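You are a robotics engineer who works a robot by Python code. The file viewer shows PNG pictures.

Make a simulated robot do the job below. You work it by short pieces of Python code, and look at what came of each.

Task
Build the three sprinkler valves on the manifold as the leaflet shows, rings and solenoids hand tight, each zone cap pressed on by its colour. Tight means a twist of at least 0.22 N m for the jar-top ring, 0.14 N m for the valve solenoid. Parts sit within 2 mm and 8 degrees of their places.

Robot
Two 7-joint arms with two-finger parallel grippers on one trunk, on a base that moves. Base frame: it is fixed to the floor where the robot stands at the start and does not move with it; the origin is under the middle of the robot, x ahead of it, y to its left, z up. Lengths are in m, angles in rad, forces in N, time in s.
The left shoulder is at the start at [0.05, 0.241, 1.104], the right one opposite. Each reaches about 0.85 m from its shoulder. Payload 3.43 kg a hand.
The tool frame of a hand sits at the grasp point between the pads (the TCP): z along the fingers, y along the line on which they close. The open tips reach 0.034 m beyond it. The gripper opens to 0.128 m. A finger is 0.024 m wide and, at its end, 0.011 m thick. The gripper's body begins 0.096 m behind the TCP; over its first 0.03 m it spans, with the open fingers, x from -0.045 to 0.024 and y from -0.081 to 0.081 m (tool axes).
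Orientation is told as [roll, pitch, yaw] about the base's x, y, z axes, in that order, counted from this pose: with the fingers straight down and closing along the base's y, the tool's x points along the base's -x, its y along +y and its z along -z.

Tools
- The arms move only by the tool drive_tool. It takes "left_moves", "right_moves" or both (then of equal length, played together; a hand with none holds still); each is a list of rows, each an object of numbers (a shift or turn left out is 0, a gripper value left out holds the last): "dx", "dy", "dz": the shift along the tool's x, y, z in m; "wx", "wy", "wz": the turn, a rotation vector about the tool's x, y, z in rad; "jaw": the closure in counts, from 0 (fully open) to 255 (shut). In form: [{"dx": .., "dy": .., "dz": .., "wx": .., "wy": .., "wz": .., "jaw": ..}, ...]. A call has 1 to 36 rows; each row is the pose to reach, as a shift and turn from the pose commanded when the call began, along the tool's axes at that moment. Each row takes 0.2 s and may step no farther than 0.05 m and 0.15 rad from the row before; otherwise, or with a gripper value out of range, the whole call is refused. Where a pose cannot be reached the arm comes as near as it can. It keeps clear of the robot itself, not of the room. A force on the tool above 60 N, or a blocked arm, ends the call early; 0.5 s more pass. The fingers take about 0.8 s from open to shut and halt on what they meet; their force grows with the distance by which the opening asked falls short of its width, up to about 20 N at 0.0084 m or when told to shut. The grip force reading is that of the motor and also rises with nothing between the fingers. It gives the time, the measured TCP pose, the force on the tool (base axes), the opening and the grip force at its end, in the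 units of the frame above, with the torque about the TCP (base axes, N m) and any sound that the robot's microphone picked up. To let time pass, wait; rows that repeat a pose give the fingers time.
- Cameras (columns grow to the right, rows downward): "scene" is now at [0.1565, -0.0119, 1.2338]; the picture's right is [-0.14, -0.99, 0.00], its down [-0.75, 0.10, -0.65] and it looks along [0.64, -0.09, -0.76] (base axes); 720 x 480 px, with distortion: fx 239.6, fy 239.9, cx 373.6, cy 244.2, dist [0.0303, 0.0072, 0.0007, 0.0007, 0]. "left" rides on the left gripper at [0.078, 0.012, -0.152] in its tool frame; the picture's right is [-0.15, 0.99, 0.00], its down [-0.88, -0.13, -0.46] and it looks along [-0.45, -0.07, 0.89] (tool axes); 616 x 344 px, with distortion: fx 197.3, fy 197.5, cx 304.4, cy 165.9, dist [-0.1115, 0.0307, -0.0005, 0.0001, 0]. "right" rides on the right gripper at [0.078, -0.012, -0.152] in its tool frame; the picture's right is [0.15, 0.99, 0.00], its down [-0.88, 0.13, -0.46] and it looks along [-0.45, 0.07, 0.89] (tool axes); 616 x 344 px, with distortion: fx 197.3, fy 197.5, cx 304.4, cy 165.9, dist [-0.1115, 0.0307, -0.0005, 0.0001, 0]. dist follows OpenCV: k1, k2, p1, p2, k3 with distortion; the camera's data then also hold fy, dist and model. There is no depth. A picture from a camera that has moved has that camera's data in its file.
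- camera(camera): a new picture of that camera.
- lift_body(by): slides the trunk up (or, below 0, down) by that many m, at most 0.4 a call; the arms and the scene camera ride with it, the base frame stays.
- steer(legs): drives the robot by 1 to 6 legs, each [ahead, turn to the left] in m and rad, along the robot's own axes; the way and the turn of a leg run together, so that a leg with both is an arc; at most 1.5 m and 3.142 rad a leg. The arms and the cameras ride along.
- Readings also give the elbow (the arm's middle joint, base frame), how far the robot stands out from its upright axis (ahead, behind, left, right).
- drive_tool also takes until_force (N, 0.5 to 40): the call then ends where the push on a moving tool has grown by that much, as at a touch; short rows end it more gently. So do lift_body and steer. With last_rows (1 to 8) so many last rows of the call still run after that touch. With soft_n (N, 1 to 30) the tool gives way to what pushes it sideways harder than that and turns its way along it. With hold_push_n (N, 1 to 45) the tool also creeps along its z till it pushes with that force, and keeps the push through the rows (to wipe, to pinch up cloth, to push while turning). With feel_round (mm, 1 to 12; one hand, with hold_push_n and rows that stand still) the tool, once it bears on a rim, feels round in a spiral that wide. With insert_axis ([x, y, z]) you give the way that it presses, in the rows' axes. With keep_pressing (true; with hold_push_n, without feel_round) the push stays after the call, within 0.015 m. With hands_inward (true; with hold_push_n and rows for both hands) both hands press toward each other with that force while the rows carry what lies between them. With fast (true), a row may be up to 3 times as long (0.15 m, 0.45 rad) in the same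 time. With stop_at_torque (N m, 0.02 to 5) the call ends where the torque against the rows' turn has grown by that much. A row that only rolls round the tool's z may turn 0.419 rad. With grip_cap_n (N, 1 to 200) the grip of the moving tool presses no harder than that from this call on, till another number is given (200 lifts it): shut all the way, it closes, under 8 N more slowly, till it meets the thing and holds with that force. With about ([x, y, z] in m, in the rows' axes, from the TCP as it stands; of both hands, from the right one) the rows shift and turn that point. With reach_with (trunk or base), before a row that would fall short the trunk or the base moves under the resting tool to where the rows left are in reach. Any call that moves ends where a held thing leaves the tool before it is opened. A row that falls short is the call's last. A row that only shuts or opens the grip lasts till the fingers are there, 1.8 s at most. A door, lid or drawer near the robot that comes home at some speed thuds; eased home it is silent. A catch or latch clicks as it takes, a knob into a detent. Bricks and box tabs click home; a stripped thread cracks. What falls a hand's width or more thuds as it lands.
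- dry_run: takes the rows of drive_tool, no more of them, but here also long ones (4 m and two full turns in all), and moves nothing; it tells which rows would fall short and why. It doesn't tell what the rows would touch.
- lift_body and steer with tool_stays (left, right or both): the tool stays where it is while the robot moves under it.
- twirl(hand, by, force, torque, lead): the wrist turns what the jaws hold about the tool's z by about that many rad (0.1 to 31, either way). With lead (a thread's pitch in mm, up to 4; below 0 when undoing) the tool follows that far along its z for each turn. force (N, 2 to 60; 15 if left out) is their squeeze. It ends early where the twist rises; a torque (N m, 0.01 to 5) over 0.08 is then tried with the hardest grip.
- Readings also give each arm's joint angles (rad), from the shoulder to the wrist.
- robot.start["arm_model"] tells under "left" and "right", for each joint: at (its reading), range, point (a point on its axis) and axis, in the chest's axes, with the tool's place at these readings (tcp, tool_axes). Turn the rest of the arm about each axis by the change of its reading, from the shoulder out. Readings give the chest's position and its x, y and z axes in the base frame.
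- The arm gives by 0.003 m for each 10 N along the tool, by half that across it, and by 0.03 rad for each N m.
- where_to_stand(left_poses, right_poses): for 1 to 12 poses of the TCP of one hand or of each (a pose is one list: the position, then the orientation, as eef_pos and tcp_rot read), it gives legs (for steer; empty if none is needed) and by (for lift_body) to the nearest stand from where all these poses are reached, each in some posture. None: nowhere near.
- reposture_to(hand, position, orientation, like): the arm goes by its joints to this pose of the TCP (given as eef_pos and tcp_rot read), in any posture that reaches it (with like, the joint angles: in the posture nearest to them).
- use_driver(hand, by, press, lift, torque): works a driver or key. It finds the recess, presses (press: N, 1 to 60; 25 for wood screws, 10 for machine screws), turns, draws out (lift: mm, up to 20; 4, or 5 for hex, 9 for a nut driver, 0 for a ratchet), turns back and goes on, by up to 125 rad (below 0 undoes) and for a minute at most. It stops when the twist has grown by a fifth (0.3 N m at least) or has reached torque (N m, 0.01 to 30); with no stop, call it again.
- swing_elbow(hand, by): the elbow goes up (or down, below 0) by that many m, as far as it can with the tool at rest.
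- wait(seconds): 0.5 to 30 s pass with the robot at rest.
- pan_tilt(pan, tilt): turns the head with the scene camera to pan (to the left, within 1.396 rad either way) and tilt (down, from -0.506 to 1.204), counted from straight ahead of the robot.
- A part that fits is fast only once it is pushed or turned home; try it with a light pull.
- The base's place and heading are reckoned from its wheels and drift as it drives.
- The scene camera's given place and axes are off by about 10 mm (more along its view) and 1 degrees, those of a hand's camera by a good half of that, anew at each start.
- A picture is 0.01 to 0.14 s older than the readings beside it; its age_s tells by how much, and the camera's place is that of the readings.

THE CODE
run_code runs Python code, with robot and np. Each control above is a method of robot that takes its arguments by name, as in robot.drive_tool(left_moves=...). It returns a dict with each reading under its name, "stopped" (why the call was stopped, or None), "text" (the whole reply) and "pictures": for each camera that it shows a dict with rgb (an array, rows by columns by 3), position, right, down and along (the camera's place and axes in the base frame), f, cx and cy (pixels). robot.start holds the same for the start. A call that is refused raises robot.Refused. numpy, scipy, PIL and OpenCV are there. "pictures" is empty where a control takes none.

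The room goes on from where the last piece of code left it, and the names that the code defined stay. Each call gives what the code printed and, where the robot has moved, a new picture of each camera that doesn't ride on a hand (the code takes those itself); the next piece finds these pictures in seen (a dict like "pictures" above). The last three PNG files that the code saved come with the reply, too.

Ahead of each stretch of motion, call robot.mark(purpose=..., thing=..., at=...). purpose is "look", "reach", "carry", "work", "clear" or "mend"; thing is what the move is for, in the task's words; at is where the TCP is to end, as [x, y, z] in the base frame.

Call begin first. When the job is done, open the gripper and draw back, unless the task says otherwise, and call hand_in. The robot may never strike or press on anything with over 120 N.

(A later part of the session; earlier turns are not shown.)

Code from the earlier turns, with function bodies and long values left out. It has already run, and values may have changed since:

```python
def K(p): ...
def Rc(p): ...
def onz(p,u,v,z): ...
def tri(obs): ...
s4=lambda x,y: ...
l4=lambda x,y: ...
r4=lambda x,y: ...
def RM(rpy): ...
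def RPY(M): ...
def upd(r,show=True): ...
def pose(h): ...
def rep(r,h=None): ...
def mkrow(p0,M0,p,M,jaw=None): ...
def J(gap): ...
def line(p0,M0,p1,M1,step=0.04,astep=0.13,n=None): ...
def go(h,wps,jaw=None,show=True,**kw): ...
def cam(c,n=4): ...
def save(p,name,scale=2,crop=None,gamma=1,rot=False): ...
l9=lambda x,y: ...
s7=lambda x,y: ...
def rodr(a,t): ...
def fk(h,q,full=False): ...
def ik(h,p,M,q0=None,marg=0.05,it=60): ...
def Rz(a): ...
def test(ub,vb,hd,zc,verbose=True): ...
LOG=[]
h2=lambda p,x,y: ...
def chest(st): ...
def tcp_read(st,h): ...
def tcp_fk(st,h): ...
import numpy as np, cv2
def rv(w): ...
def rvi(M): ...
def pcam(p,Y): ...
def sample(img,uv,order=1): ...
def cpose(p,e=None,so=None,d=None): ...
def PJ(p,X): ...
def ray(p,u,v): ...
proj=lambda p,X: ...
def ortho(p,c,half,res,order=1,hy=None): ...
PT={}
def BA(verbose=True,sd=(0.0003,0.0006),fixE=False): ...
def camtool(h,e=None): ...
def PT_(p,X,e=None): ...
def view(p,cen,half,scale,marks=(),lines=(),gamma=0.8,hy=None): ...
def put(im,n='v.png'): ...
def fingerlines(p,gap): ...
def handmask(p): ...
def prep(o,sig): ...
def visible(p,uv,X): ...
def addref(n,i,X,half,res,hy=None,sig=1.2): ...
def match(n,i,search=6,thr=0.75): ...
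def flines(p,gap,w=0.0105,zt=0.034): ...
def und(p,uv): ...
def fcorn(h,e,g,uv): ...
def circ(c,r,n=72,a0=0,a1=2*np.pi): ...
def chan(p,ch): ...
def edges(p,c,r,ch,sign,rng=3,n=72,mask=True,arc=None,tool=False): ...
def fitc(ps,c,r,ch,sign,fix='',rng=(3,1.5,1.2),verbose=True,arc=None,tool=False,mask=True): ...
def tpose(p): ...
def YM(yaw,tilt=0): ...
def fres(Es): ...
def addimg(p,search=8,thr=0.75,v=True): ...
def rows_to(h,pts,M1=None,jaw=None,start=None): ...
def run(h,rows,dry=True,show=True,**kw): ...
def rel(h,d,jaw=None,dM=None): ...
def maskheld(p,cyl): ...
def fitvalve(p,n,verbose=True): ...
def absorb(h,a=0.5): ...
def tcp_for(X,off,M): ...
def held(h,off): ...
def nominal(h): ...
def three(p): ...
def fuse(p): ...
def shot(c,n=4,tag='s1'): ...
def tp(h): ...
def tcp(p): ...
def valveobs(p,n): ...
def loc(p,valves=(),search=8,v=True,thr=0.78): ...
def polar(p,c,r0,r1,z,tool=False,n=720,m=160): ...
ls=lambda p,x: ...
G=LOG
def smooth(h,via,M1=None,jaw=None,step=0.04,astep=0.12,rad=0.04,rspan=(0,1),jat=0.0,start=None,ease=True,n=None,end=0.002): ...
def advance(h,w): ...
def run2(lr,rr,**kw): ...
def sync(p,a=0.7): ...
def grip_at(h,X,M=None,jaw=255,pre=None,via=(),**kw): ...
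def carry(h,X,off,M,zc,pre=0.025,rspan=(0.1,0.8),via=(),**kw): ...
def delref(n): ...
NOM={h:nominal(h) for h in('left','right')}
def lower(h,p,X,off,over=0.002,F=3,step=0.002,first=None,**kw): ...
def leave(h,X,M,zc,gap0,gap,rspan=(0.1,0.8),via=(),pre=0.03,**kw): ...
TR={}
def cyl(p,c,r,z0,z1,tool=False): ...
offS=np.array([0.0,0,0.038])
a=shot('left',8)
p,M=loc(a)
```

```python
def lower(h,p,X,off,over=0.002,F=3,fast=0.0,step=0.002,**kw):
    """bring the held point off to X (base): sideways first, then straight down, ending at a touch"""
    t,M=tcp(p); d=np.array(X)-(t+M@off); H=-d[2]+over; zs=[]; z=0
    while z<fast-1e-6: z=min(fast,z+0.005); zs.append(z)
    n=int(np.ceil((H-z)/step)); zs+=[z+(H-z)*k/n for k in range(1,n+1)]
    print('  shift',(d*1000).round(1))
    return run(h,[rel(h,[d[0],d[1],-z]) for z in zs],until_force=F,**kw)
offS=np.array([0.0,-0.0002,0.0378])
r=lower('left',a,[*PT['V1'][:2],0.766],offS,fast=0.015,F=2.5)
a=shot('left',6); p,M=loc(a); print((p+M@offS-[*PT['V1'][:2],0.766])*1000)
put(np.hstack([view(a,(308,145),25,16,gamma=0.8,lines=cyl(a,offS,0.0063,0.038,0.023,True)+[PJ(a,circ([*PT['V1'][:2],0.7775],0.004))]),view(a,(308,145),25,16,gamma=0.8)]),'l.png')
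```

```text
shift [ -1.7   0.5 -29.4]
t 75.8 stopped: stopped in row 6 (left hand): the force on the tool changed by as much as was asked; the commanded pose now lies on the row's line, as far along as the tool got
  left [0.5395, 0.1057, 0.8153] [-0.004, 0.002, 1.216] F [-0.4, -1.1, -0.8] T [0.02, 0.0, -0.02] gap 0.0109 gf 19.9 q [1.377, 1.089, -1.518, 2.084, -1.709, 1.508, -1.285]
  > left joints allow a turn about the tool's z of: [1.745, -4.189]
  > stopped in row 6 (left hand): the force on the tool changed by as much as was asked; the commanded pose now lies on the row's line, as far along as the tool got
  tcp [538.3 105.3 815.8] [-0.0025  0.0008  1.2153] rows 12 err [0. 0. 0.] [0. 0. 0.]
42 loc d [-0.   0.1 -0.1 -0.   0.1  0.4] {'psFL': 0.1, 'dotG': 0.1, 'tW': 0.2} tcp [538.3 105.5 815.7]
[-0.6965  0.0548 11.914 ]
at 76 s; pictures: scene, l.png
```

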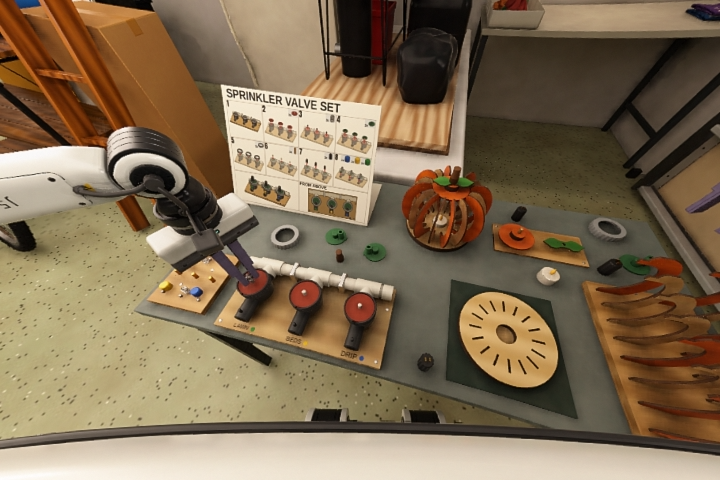

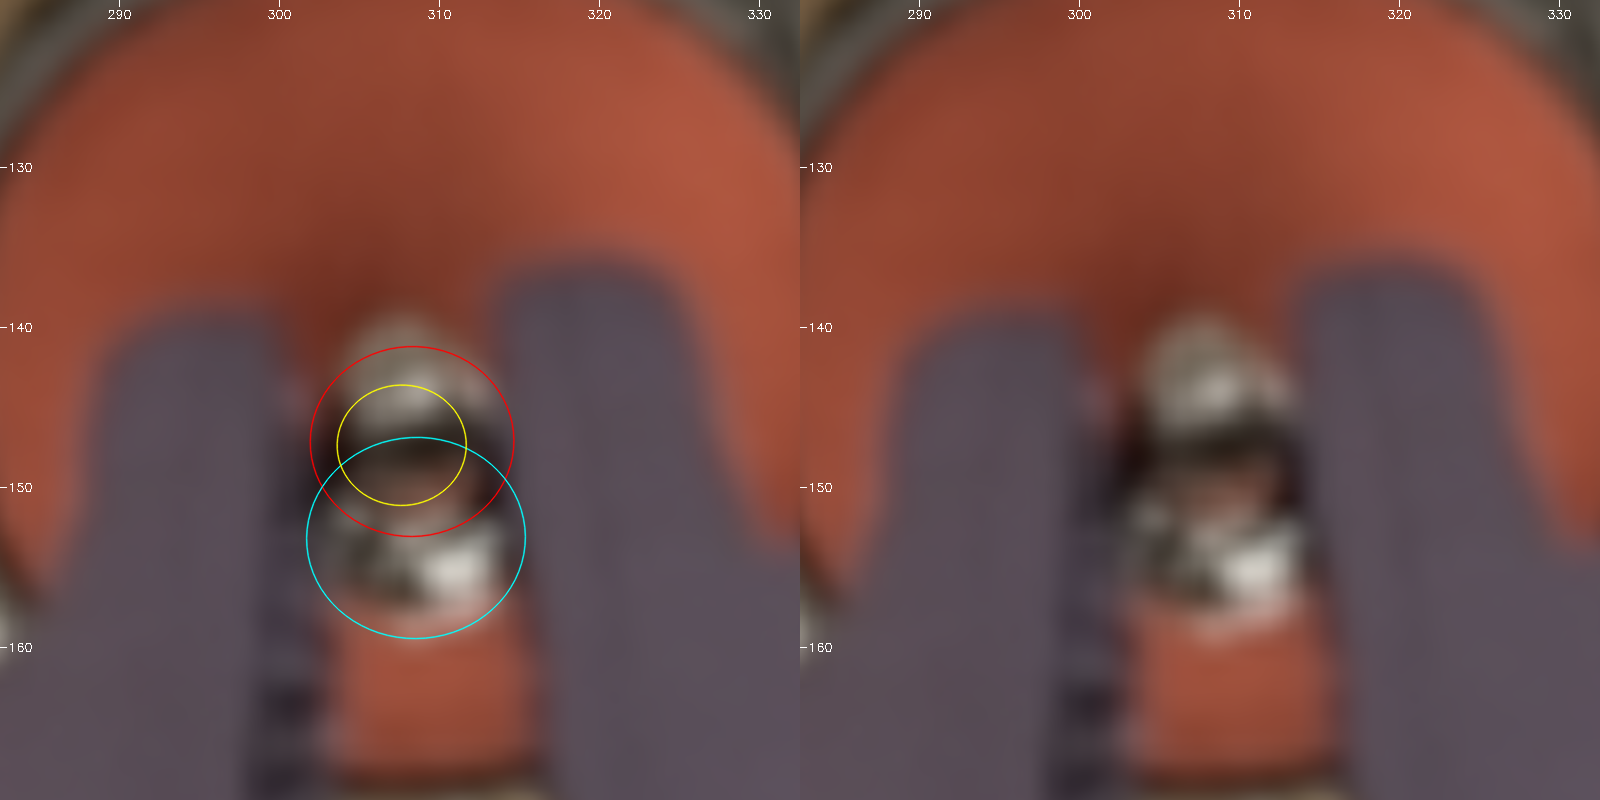

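```python
def retry(h,p,X,off,gain=1.0,F=2.5,step=0.0015,over=0.002,**kw):
    t,M=tcp(p); d=np.array(X)-(t+M@off); H=-d[2]+over; n=int(np.ceil(H/step)); e=gain*d[:2]
    rows=[rel(h,[*e,0.0004]),rel(h,[*e,0])]+[rel(h,[*e,-H*k/n]) for k in range(1,n+1)]
    return run(h,rows,until_force=F,**kw)
def lookS(n,z=0.766):
    global a
    a=shot('left',6); p,M=loc(a); print('off',(p+M@offS-[*PT[n][:2],z])*1000)
    put(np.hstack([view(a,(308,145),25,14,gamma=0.8,lines=cyl(a,offS,0.0063,offS[2],offS[2]-0.015,True)+[PJ(a,circ([*PT[n][:2],0.7775],0.004))]),view(a,(308,145),25,14,gamma=0.8)]),'l.png')
r=retry('left',a,[*PT['V1'][:2],0.766],offS); lookS('V1')
```

```text
t 77.3 stopped: stopped in row 5 (left hand): the force on the tool changed by as much as was asked; the commanded pose now lies on the row's line, as far along as the tool got
  left [0.5394, 0.1053, 0.8164] [-0.004, 0.002, 1.216] F [0.2, 0.3, 0.5] T [0.02, -0.03, -0.01] gap 0.0109 gf 19.5 q [1.377, 1.086, -1.517, 2.08, -1.707, 1.51, -1.285]
  > left joints allow a turn about the tool's z of: [1.745, -4.189]
  > stopped in row 5 (left hand): the force on the tool changed by as much as was asked; the commanded pose now lies on the row's line, as far along as the tool got
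  tcp [538.6 105.3 816.3] [-0.0028  0.0014  1.2162] rows 12 err [0. 0. 0.] [0. 0. 0.]
43 loc d [ 0.4  0.3 -0.1  0.7 -0.1 -0.1] {'psFL': 0.2, 'dotG': 0.2, 'tW': 0.2} tcp [539.  105.7 816.3]
off [ 0.0436  0.2167 12.4672]
at 77 s; pictures: scene, l.png
```

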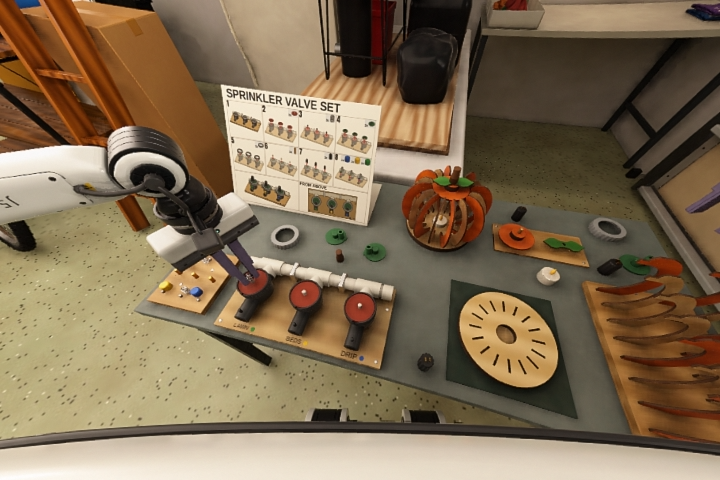

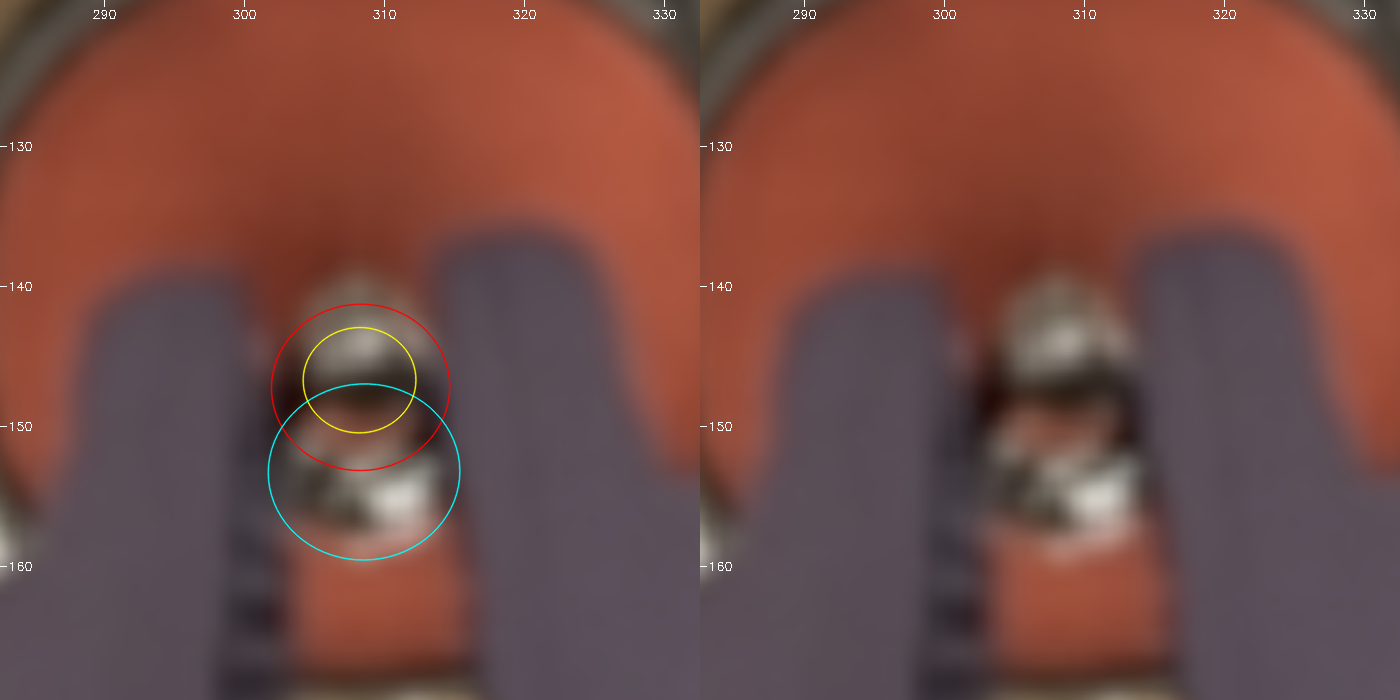

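```python
robot.mark(purpose='work',thing='spring',at=[*PT['V1'][:2],0.804])
r=run('left',[dict(dx=0.)],dry=False,hold_push_n=4,feel_round=2.5); lookS('V1')
```

```text
t 84.6 stopped: stopped in row 1 (left hand): it sank and bears again, or is held from two sides; the commanded pose is now the measured one
  left [0.5399, 0.1052, 0.8044] [0.009, 0.005, 1.224] F [-0.8, 0.3, 0.0] T [-0.01, 0.03, 0.01] gap 0.0109 gf 20.2 q [1.349, 1.072, -1.52, 2.061, -1.724, 1.501, -1.279]
  > left joints allow a turn about the tool's z of: [1.745, -4.189]
  > the left tool went since the first touch: [0.0015, -0.0005, 0.0001]
  > stopped in row 1 (left hand): it sank and bears again, or is held from two sides; the commanded pose is now the measured one
  tcp [539.1 105.2 804.9] [0.0096 0.0051 1.2244] rows 1 err [0. 0. 0.] [0. 0. 0.]
44 loc d [ 0.7  0.1 -0.2  0.1 -0.2  0.2] {'psFL': 0.1, 'dotG': 0.2} tcp [539.8 105.3 804.8]
off [ 0.35   -0.1688  0.9525]
at 85 s; pictures: scene, l.png
```

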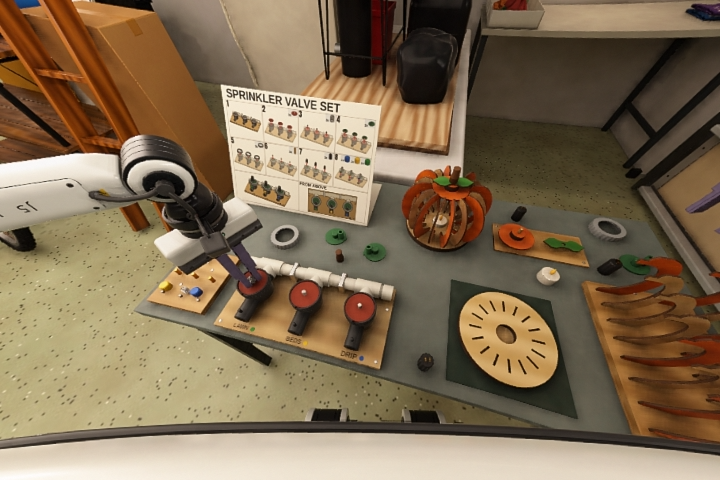

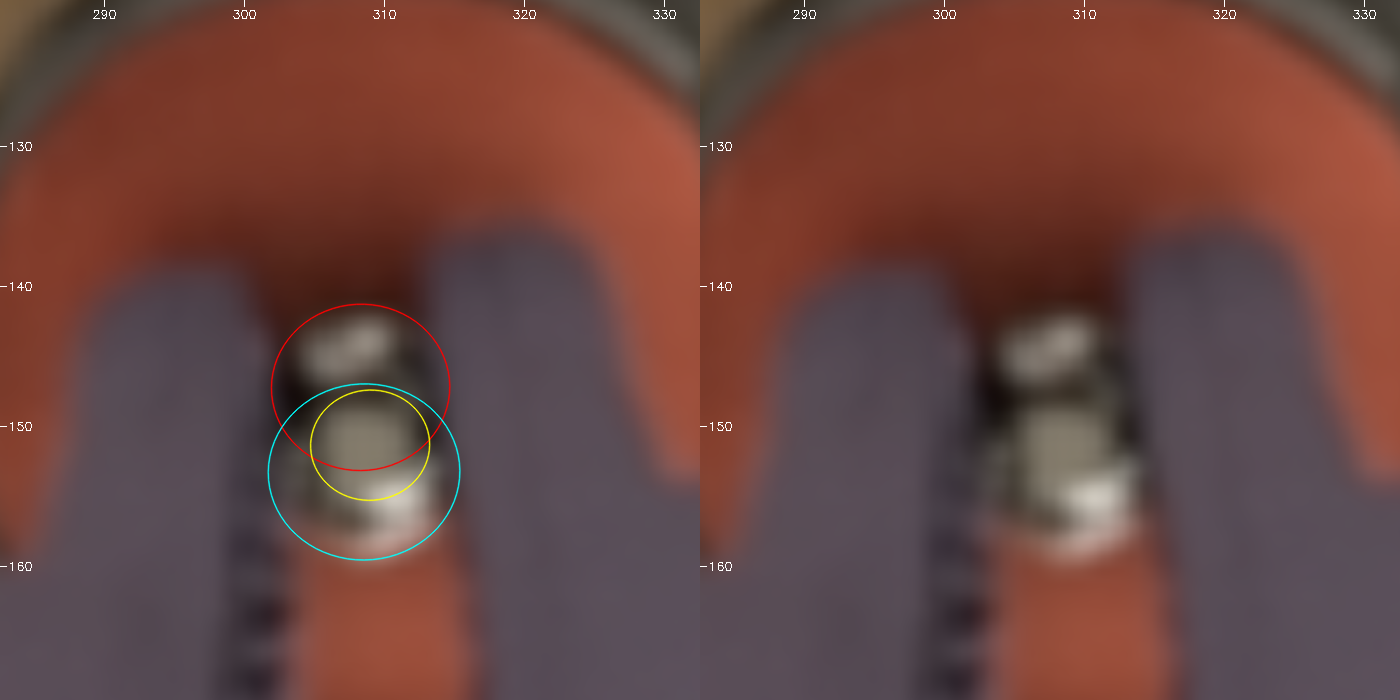

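```python
print(tri([(G[38],303.5,165.8),(G[35],403,199.7)]),tri([(G[38],279.7,135.7),(G[35],377.7,192.3)]),tri([(G[38],382.2,115.2),(G[35],443.3,139.7)]))
for n,o in dict(sA=[(35,435.5,149),(38,370.2,121.2),(13,183.5,288.5)],sC=[(35,409.5,198),(38,312,167.4),(13,204,259)],sB=[(35,399,185),(38,308.2,141.6),(13,210.5,266)]).items():
    TR[n],e=tri([(G[i],u,v) for i,u,v in o]); print(n,TR[n]*1000,np.abs(e).max())
robot.mark(purpose='reach',thing='spring',at=[*TR['sC'][:2],0.757])
r=leave('left',[*TR['sC'][:2],0.777],YM(1.6),0.845,0.022,0.022)
a=shot('left',8); p,M=loc(a); c=shot('scene',4)
put(np.hstack([view(a,(308,135),50,8,gamma=1.0,lines=cyl(a,TR['sC'],0.0063,0.7158,0.7305)),view(c,(255,283),20,20,gamma=0.8)]),'l.png')
```

```text
(array([0.5671, 0.2766, 0.7214]), [array([ 0.1, -0. ]), array([-0.,  0.])]) (array([0.5723, 0.2331, 0.7221]), [array([-0.2,  0.1]), array([ 0.1, -0.1])]) (array([0.4686, 0.2636, 0.7222]), [array([0.1, 0. ]), array([-0.1,  0. ])])
sA [482.5 263.3 722.6] 0.6
sC [559.6 282.5 722.3] 0.3
sB [549.  253.1 722.4] 0.2
t 87.6 stopped: None
  left [0.5624, 0.2848, 0.7747] [-0.001, 0.004, 1.596] F [0.2, 0.0, -0.4] T [0.0, -0.02, 0.02] gap 0.0222 gf 0.1 q [1.333, 1.15, -1.531, 1.524, -1.658, 1.389, -1.522]
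  > left joints allow a turn about the tool's z of: [1.396, -4.538]
  tcp [561.4 283.8 774.6] [-0.0005  0.0028  1.596 ] rows 11 err [ 1.8  1.3 -2.4] [-2.8 -0.6 -4. ]
45 loc d [-0.1  0.5  0.2  0.4  0.2 -0. ] {'tW': 0.2, 'tcFL': 0.1} tcp [561.2 284.3 774.9]
at 88 s; pictures: scene, l.png
```

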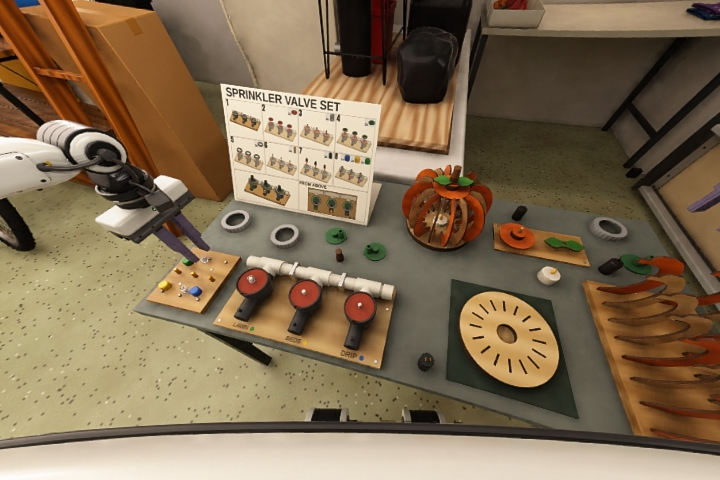

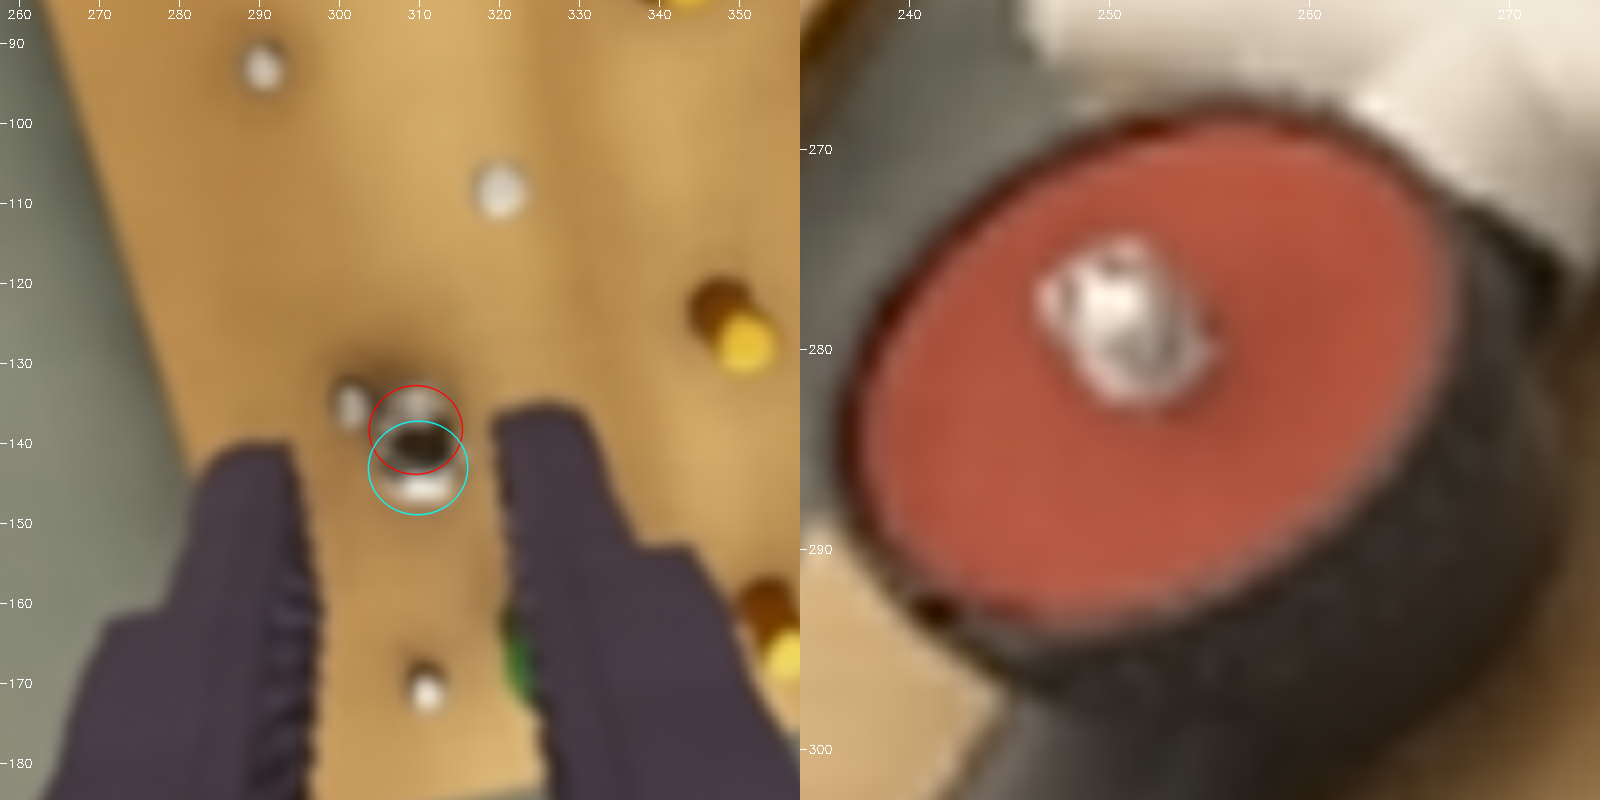

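```python
sync(a,0.6)
rows=smooth('left',[(*TR['sC'][:2],0.768),(*TR['sC'][:2],0.7548)],YM(2.35),step=0.02,rspan=(0,0.5),rad=0.002); rows.append(dict(rows[-1],jaw=255))
r=run('left',rows)
a=shot('left',8); p,M=loc(a); o=M.T@(np.r_[TR['sC'][:2],0.7158]-p); print(o)
put(view(a,(308,145),25,16,gamma=0.8,lines=cyl(a,TR['sC'],0.0063,0.7158,0.7305)),'l.png')
```

```text
t 90.2 stopped: None
  left [0.5599, 0.2821, 0.754] [-0.001, 0.002, 2.349] F [-0.5, 0.0, 0.1] T [-0.02, 0.03, 0.03] gap 0.0115 gf 19.9 q [1.271, 1.141, -1.508, 1.517, -1.682, 1.353, -0.766]
  > left joints allow a turn about the tool's z of: [2.094, -3.665]
  tcp [558.9 280.4 754.6] [0.001  0.0024 2.3481] rows 10 err [-0.7 -2.1 -0.2] [-2.4 -1.  -1.9]
47 loc d [ 0.   0.9 -0.3  0.2  0.7  0.6] {'psFL': 0.1, 'psRL': 0.5} tcp [558.8 281.3 754.4]
[-0.0003 -0.0014  0.0385]
at 90 s; pictures: scene, l.png
```

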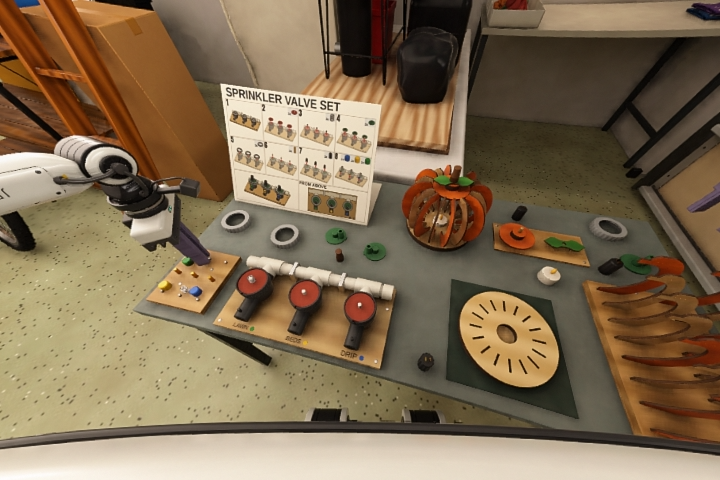

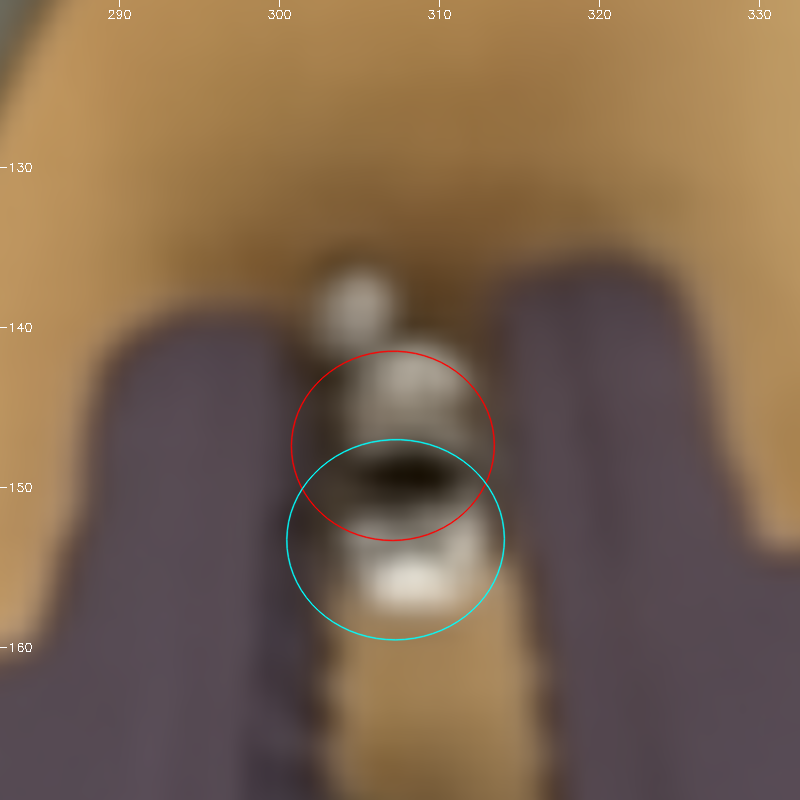

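```python
sync(a,0.5); offS=np.array([0.0004,-0.0002,0.0385]); M=YM(1.0)
robot.mark(purpose='carry',thing='spring',at=[*PT['V2'][:2],0.805])
r=carry('left',[*PT['V2'][:2],0.784],offS,M,0.848,pre=0.02,rad=0.03,rspan=(0.12,0.8),end=0.001); lookS('V2')
```

```text
t 94.2 stopped: None
  left [0.5563, -0.0121, 0.8239] [-0.002, 0.003, 1.002] F [-0.6, -0.2, -0.3] T [0.04, 0.0, -0.03] gap 0.0114 gf 20.6 q [1.393, 0.757, -1.517, 2.136, -1.716, 1.58, -1.121]
  > left joints allow a turn about the tool's z of: [1.92, -4.189]
  tcp [555.3 -12.6 823.5] [-0.0015  0.002   1.0013] rows 19 err [ 1.4 -1.   1. ] [-2.5 -0.2  1.3]
48 loc d [ 0.8  0.1  0.3  0.8 -0.1 -0.1] {'psFL': 0.2, 'pmRL': 0.2, 'dotY': 0.2, 'dotG': 0.0, 'LAWN': 0.6, 'BEDS': 0.4} tcp [556.1 -12.4 823.8]
off [ 2.2882 -0.8837 19.3416]
at 94 s; pictures: scene, l.png
```

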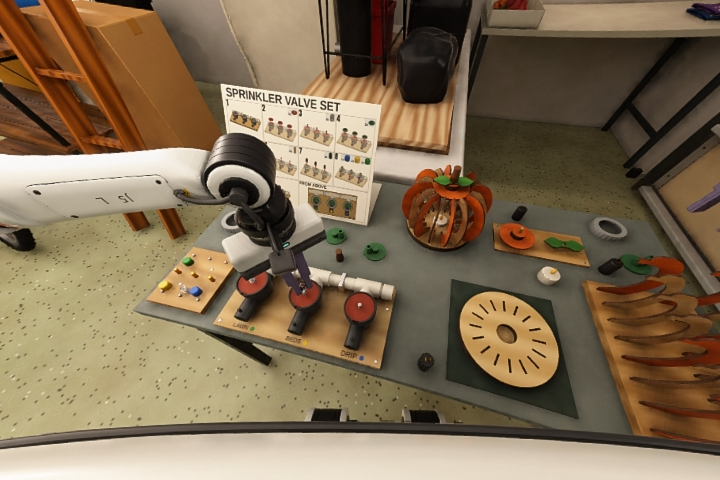

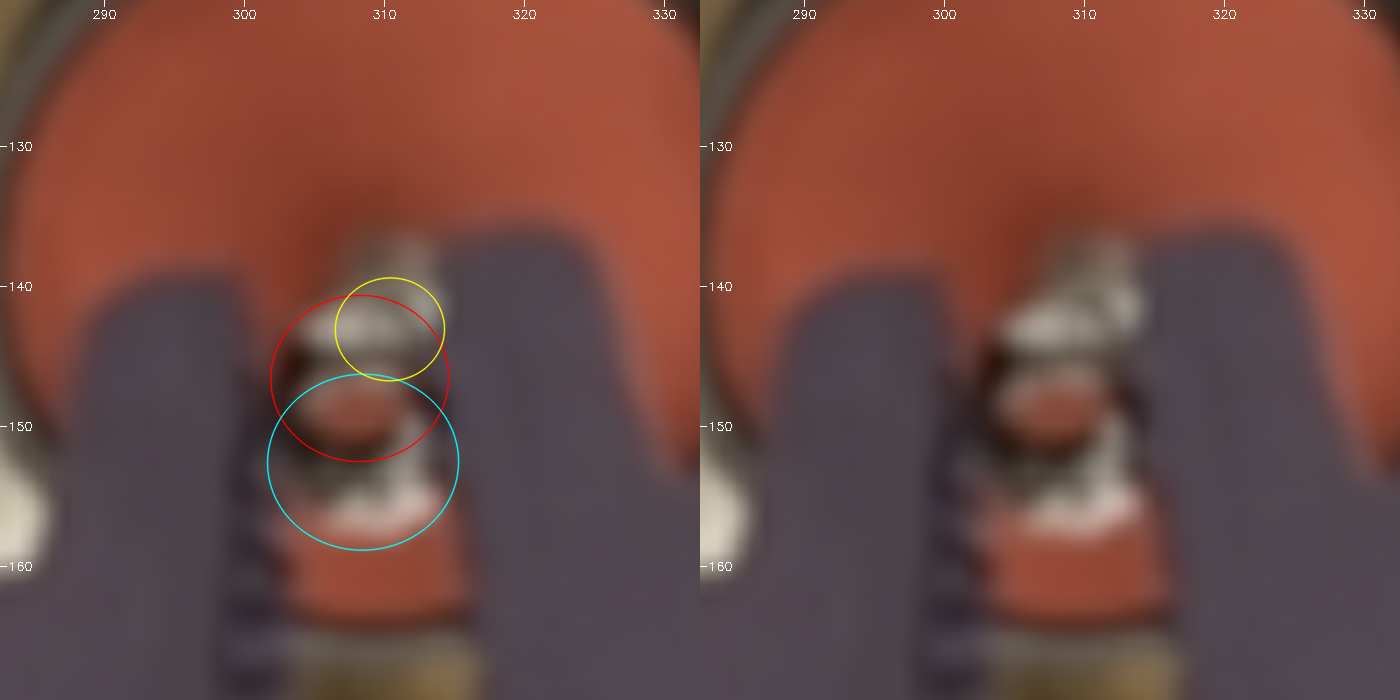

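```python
def lower(h,p,X,off,over=0.003,F=6,step=0.002,gain=0.9,**kw):
    t,M=tcp(p); d=np.array(X)-(t+M@off); H=-d[2]+over; n=int(np.ceil((H-0.002)/step)); zs=[0.001,0.002]+[0.002+(H-0.002)*k/n for k in range(1,n+1)]
    print('  shift',(d*1000).round(1))
    return run(h,[rel(h,[gain*d[0],gain*d[1],-z]) for z in zs],until_force=F,**kw)
r=lower('left',a,[*PT['V2'][:2],0.7665],offS); lookS('V2')
```

```text
shift [ -2.3   0.9 -18.8]
t 97.3 stopped: stopped in row 12 (left hand): the force on the tool changed by as much as was asked; the commanded pose now lies on the row's line, as far along as the tool got
  left [0.5527, -0.01, 0.806] [-0.002, 0.003, 1.002] F [0.3, 0.1, 1.1] T [-0.01, -0.01, -0.03] gap 0.0114 gf 19.7 q [1.358, 0.766, -1.539, 2.135, -1.763, 1.552, -1.126]
  > left joints allow a turn about the tool's z of: [1.92, -4.189]
  > stopped in row 12 (left hand): the force on the tool changed by as much as was asked; the commanded pose now lies on the row's line, as far along as the tool got
  tcp [552.3 -10.7 805.6] [-0.0017  0.0011  1.0023] rows 12 err [0. 0. 0.] [0. 0. 0.]
49 loc d [ 1.2  0.  -0.   0.5 -0.2  0.1] {'psFL': 0.1, 'dotY': 0.0, 'dotG': 0.1, 'LAWN': 0.7, 'BEDS': 0.4} tcp [553.5 -10.6 805.7]
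off [-0.3053  0.9323  1.1558]
at 97 s; pictures: scene, l.png
```

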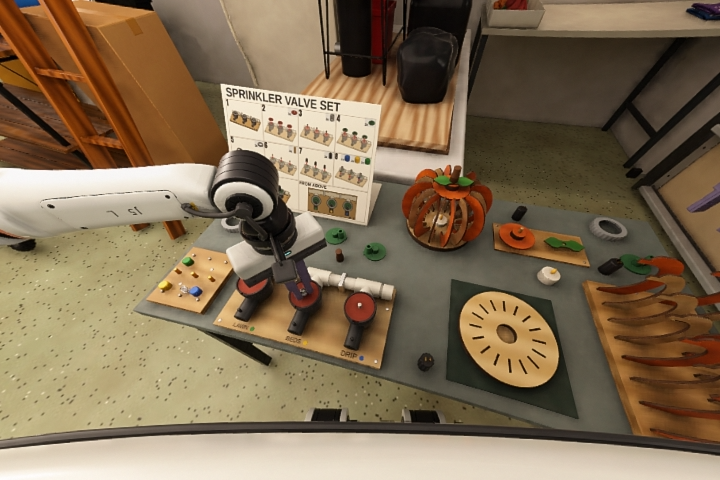

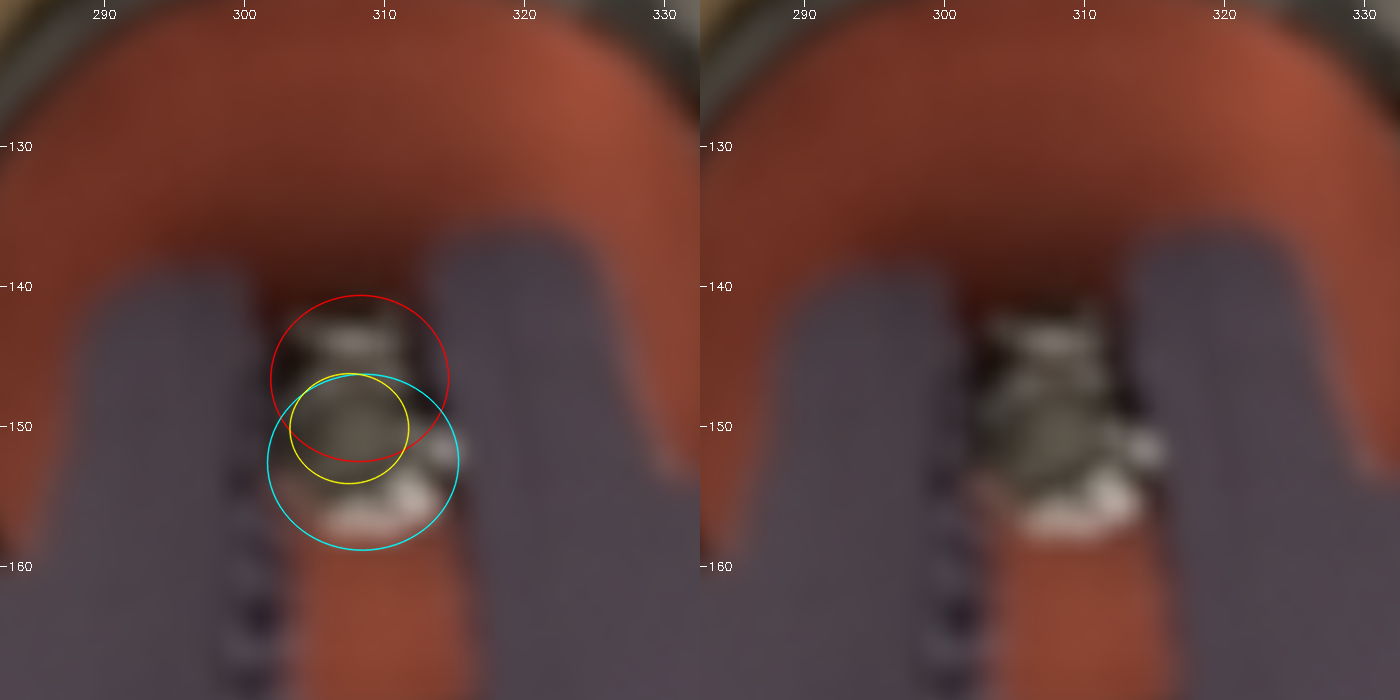

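```python
robot.mark(purpose='reach',thing='spring',at=[*TR['sA'][:2],0.757])
r=leave('left',[*TR['sA'][:2],0.775],YM(1.7),0.85,0.022,0.021)
a=shot('left',8); p,M=loc(a)
put(view(a,(308,135),60,8,gamma=1.0,lines=cyl(a,TR['sA'],0.0063,0.7158,0.7295)+cyl(a,[0.4686,0.2636],0.0023,0.7158,0.722)),'l.png')
```

```text
t 100.8 stopped: None
  left [0.4818, 0.2642, 0.7748] [-0.002, -0.005, 1.699] F [0.1, -0.2, -0.3] T [0.03, 0.02, 0.0] gap 0.0213 gf 0.1 q [1.215, 1.401, -1.457, 1.848, -1.698, 1.358, -1.342]
  > left joints allow a turn about the tool's z of: [1.571, -4.189]
  tcp [481.1 263.1 775.8] [-0.0017 -0.0036  1.6983] rows 14 err [-1.4 -0.2  0.8] [ 3.7 -1.3 -1.7]
50 loc d [0.2 0.1 0.1 0.  0.3 0.2] {'psFL': 0.1, 'psRL': 0.3, 'ptRR': 0.3} tcp [481.2 263.1 775.9]
at 101 s; pictures: scene, l.png
```

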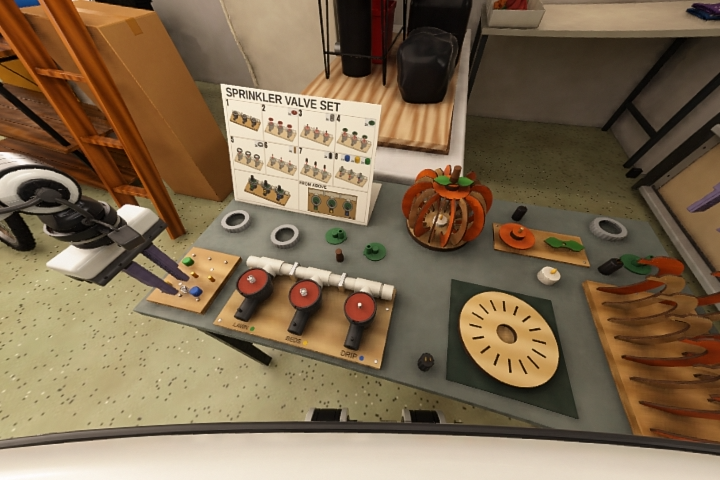

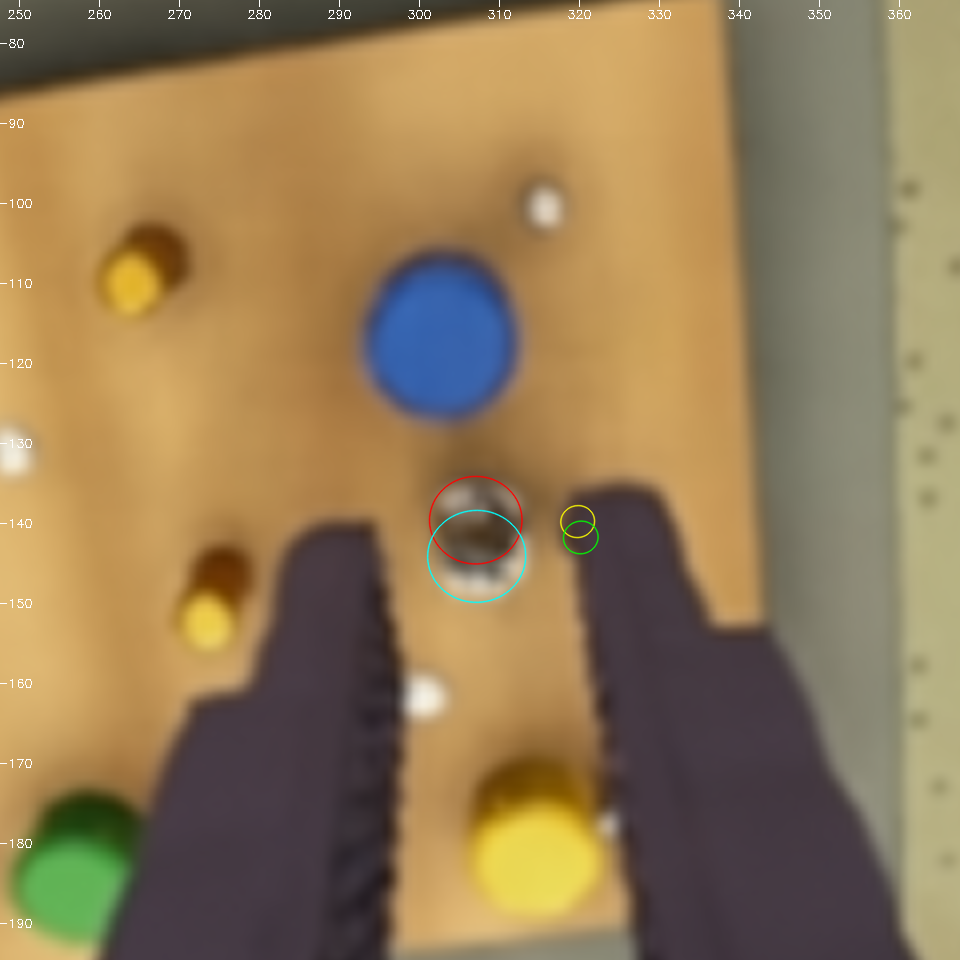

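```python
sync(a,0.6)
r=grip_at('left',[*TR['sA'][:2],0.757],YM(1.7))
a=shot('left',8); p,M=loc(a); o=M.T@(np.r_[TR['sA'][:2],0.7158]-p); print(o)
put(view(a,(308,145),25,16,gamma=0.8,lines=cyl(a,TR['sA'],0.0063,0.7158,0.7295)),'v.png')
assert 0.0095<r['left_finger_gap']<0.013
sync(a,0.5); offS=np.array([o[0],-0.0002,o[2]]); M=YM(0.9)
robot.mark(purpose='carry',thing='spring',at=[*PT['V3'][:2],0.808])
r=carry('left',[*PT['V3'][:2],0.784],offS,M,0.855,pre=0.02,rad=0.03,rspan=(0.12,0.8),end=0.001); lookS('V3')
```

```text
t 102.4 stopped: None
  left [0.4847, 0.2626, 0.7574] [-0.002, -0.003, 1.699] F [0.2, 0.0, -0.4] T [-0.02, -0.02, 0.04] gap 0.0114 gf 20.1 q [1.246, 1.381, -1.55, 1.824, -1.71, 1.297, -1.339]
  > left joints allow a turn about the tool's z of: [1.571, -4.363]
  tcp [483.1 262.1 757.5] [-0.001  -0.0025  1.6975] rows 4 err [ 0.6 -1.2  0.5] [ 2.6 -0.7 -2.5]
51 loc d [-0.1  0.9 -0.2  0.5  0.1  0.3] {'psFL': 0.2, 'psRL': 0.2, 'ptRR': 0.3} tcp [483.  263.1 757.4]
[-0.0001  0.0005  0.0416]
t 106.1 stopped: None
  left [0.5705, -0.1292, 0.8245] [0.002, 0.001, 0.898] F [-0.3, 0.4, 0.0] T [0.02, 0.04, 0.03] gap 0.0113 gf 19.9 q [1.398, 0.37, -1.538, 2.032, -1.728, 1.616, -0.942]
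  > left joints allow a turn about the tool's z of: [2.094, -4.014]
  tcp [ 569.5 -128.9  825.2] [0.0016 0.0001 0.8991] rows 17 err [ 1.1  0.2 -0.4] [ 0.9  1.3 -0.9]
52 loc d [ 0.8 -0.2 -0.1 -0.1 -0.4 -1.1] {'psFL': 0.2, 'psFR': 0.6, 'psRR': 0.3, 'pmRL': 0.2, 'disc0': 0.2, 'disc1': 0.1, 'dotB': 0.1, 'dotY': 0.0, 'dotG': 0.1, 'cFR': 0.2, 'LAWN': 0.5, 'BEDS': 0.5, 'DRIP': 0.3} tcp [ 570.4 -129.2  825.1]
off [ 2.0363 -0.1313 17.5464]
at 106 s; pictures: scene, v.png, l.png
```

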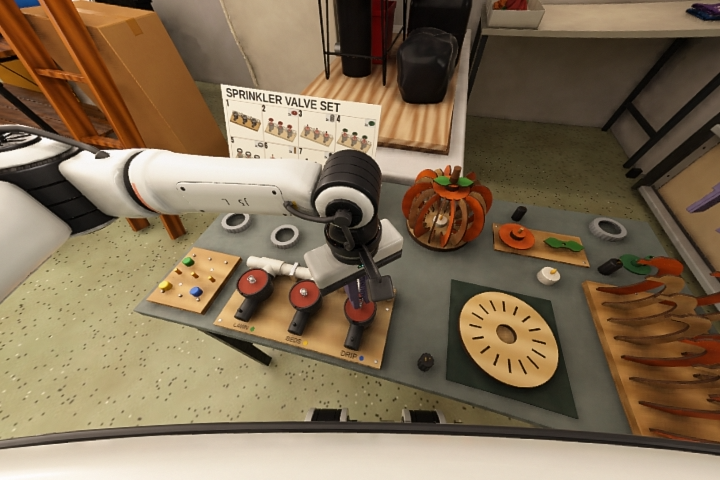

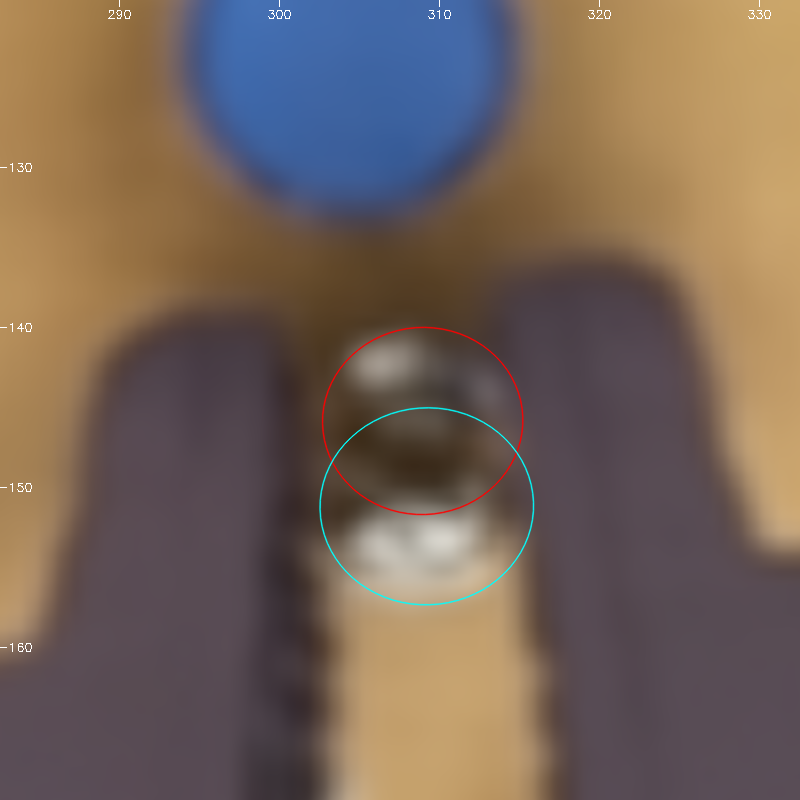

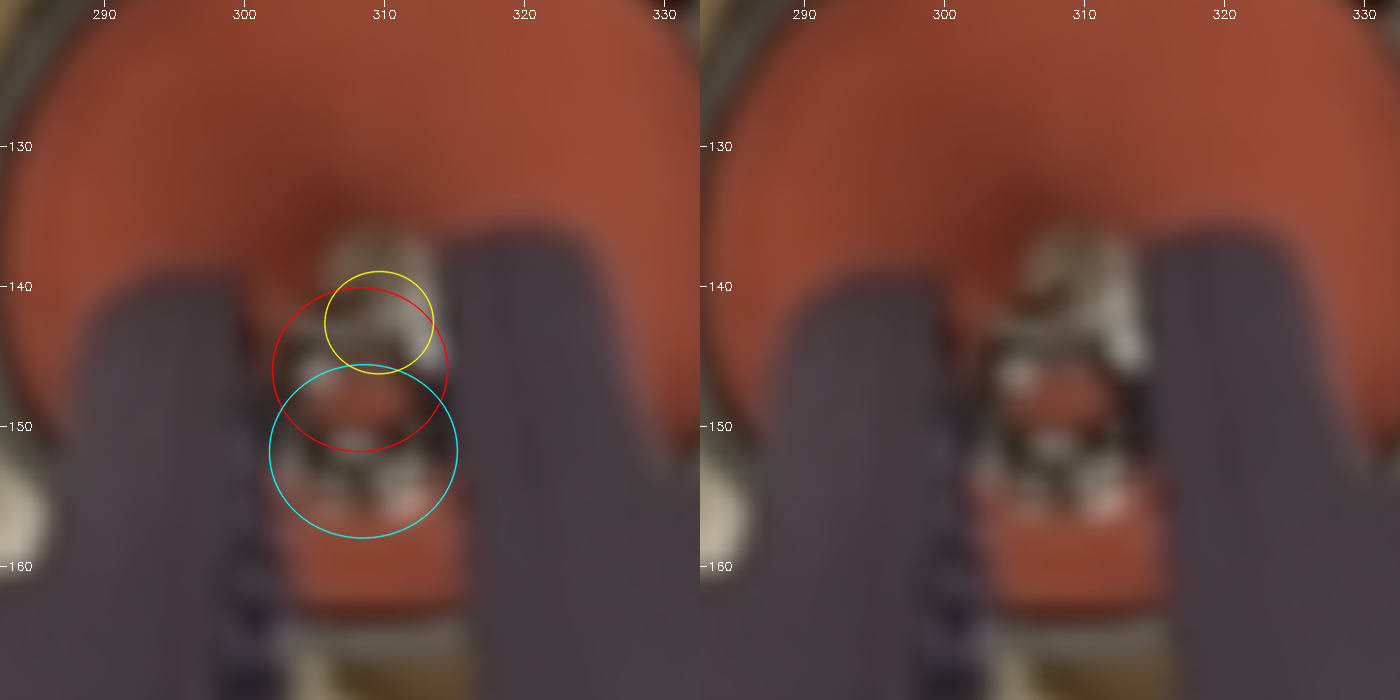

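```python
r=lower('left',a,[*PT['V3'][:2],0.7665],offS,gain=0.85); lookS('V3')
```

```text
shift [ -2.    0.1 -17. ]
t 109.3 stopped: stopped in row 12 (left hand): the force on the tool changed by as much as was asked; the commanded pose now lies on the row's line, as far along as the tool got
  left [0.567, -0.1284, 0.8071] [0.002, 0.001, 0.898] F [0.6, 0.0, -0.7] T [0.01, 0.01, 0.01] gap 0.0113 gf 20.0 q [1.368, 0.375, -1.567, 2.032, -1.772, 1.592, -0.944]
  > left joints allow a turn about the tool's z of: [2.094, -4.014]
  > stopped in row 12 (left hand): the force on the tool changed by as much as was asked; the commanded pose now lies on the row's line, as far along as the tool got
  tcp [ 567.1 -128.2  807.3] [ 0.0014 -0.0005  0.8986] rows 12 err [0. 0. 0.] [0. 0. 0.]
53 loc d [ 0.9 -0.2 -0.2 -0.   0.3 -0.3] {'psFL': 0.1, 'psFR': 0.6, 'psRR': 0.3, 'pmRL': 0.3, 'lidscrew': 0.1, 'dotB': 0.1, 'dotY': 0.1, 'dotG': 0.2, 'cFR': 0.3, 'LAWN': 0.4, 'BEDS': 0.5, 'DRIP': 0.3} tcp [ 567.9 -128.4  807.1]
off [-0.4571  0.6909 -0.4906]
at 109 s; pictures: scene, l.png
```

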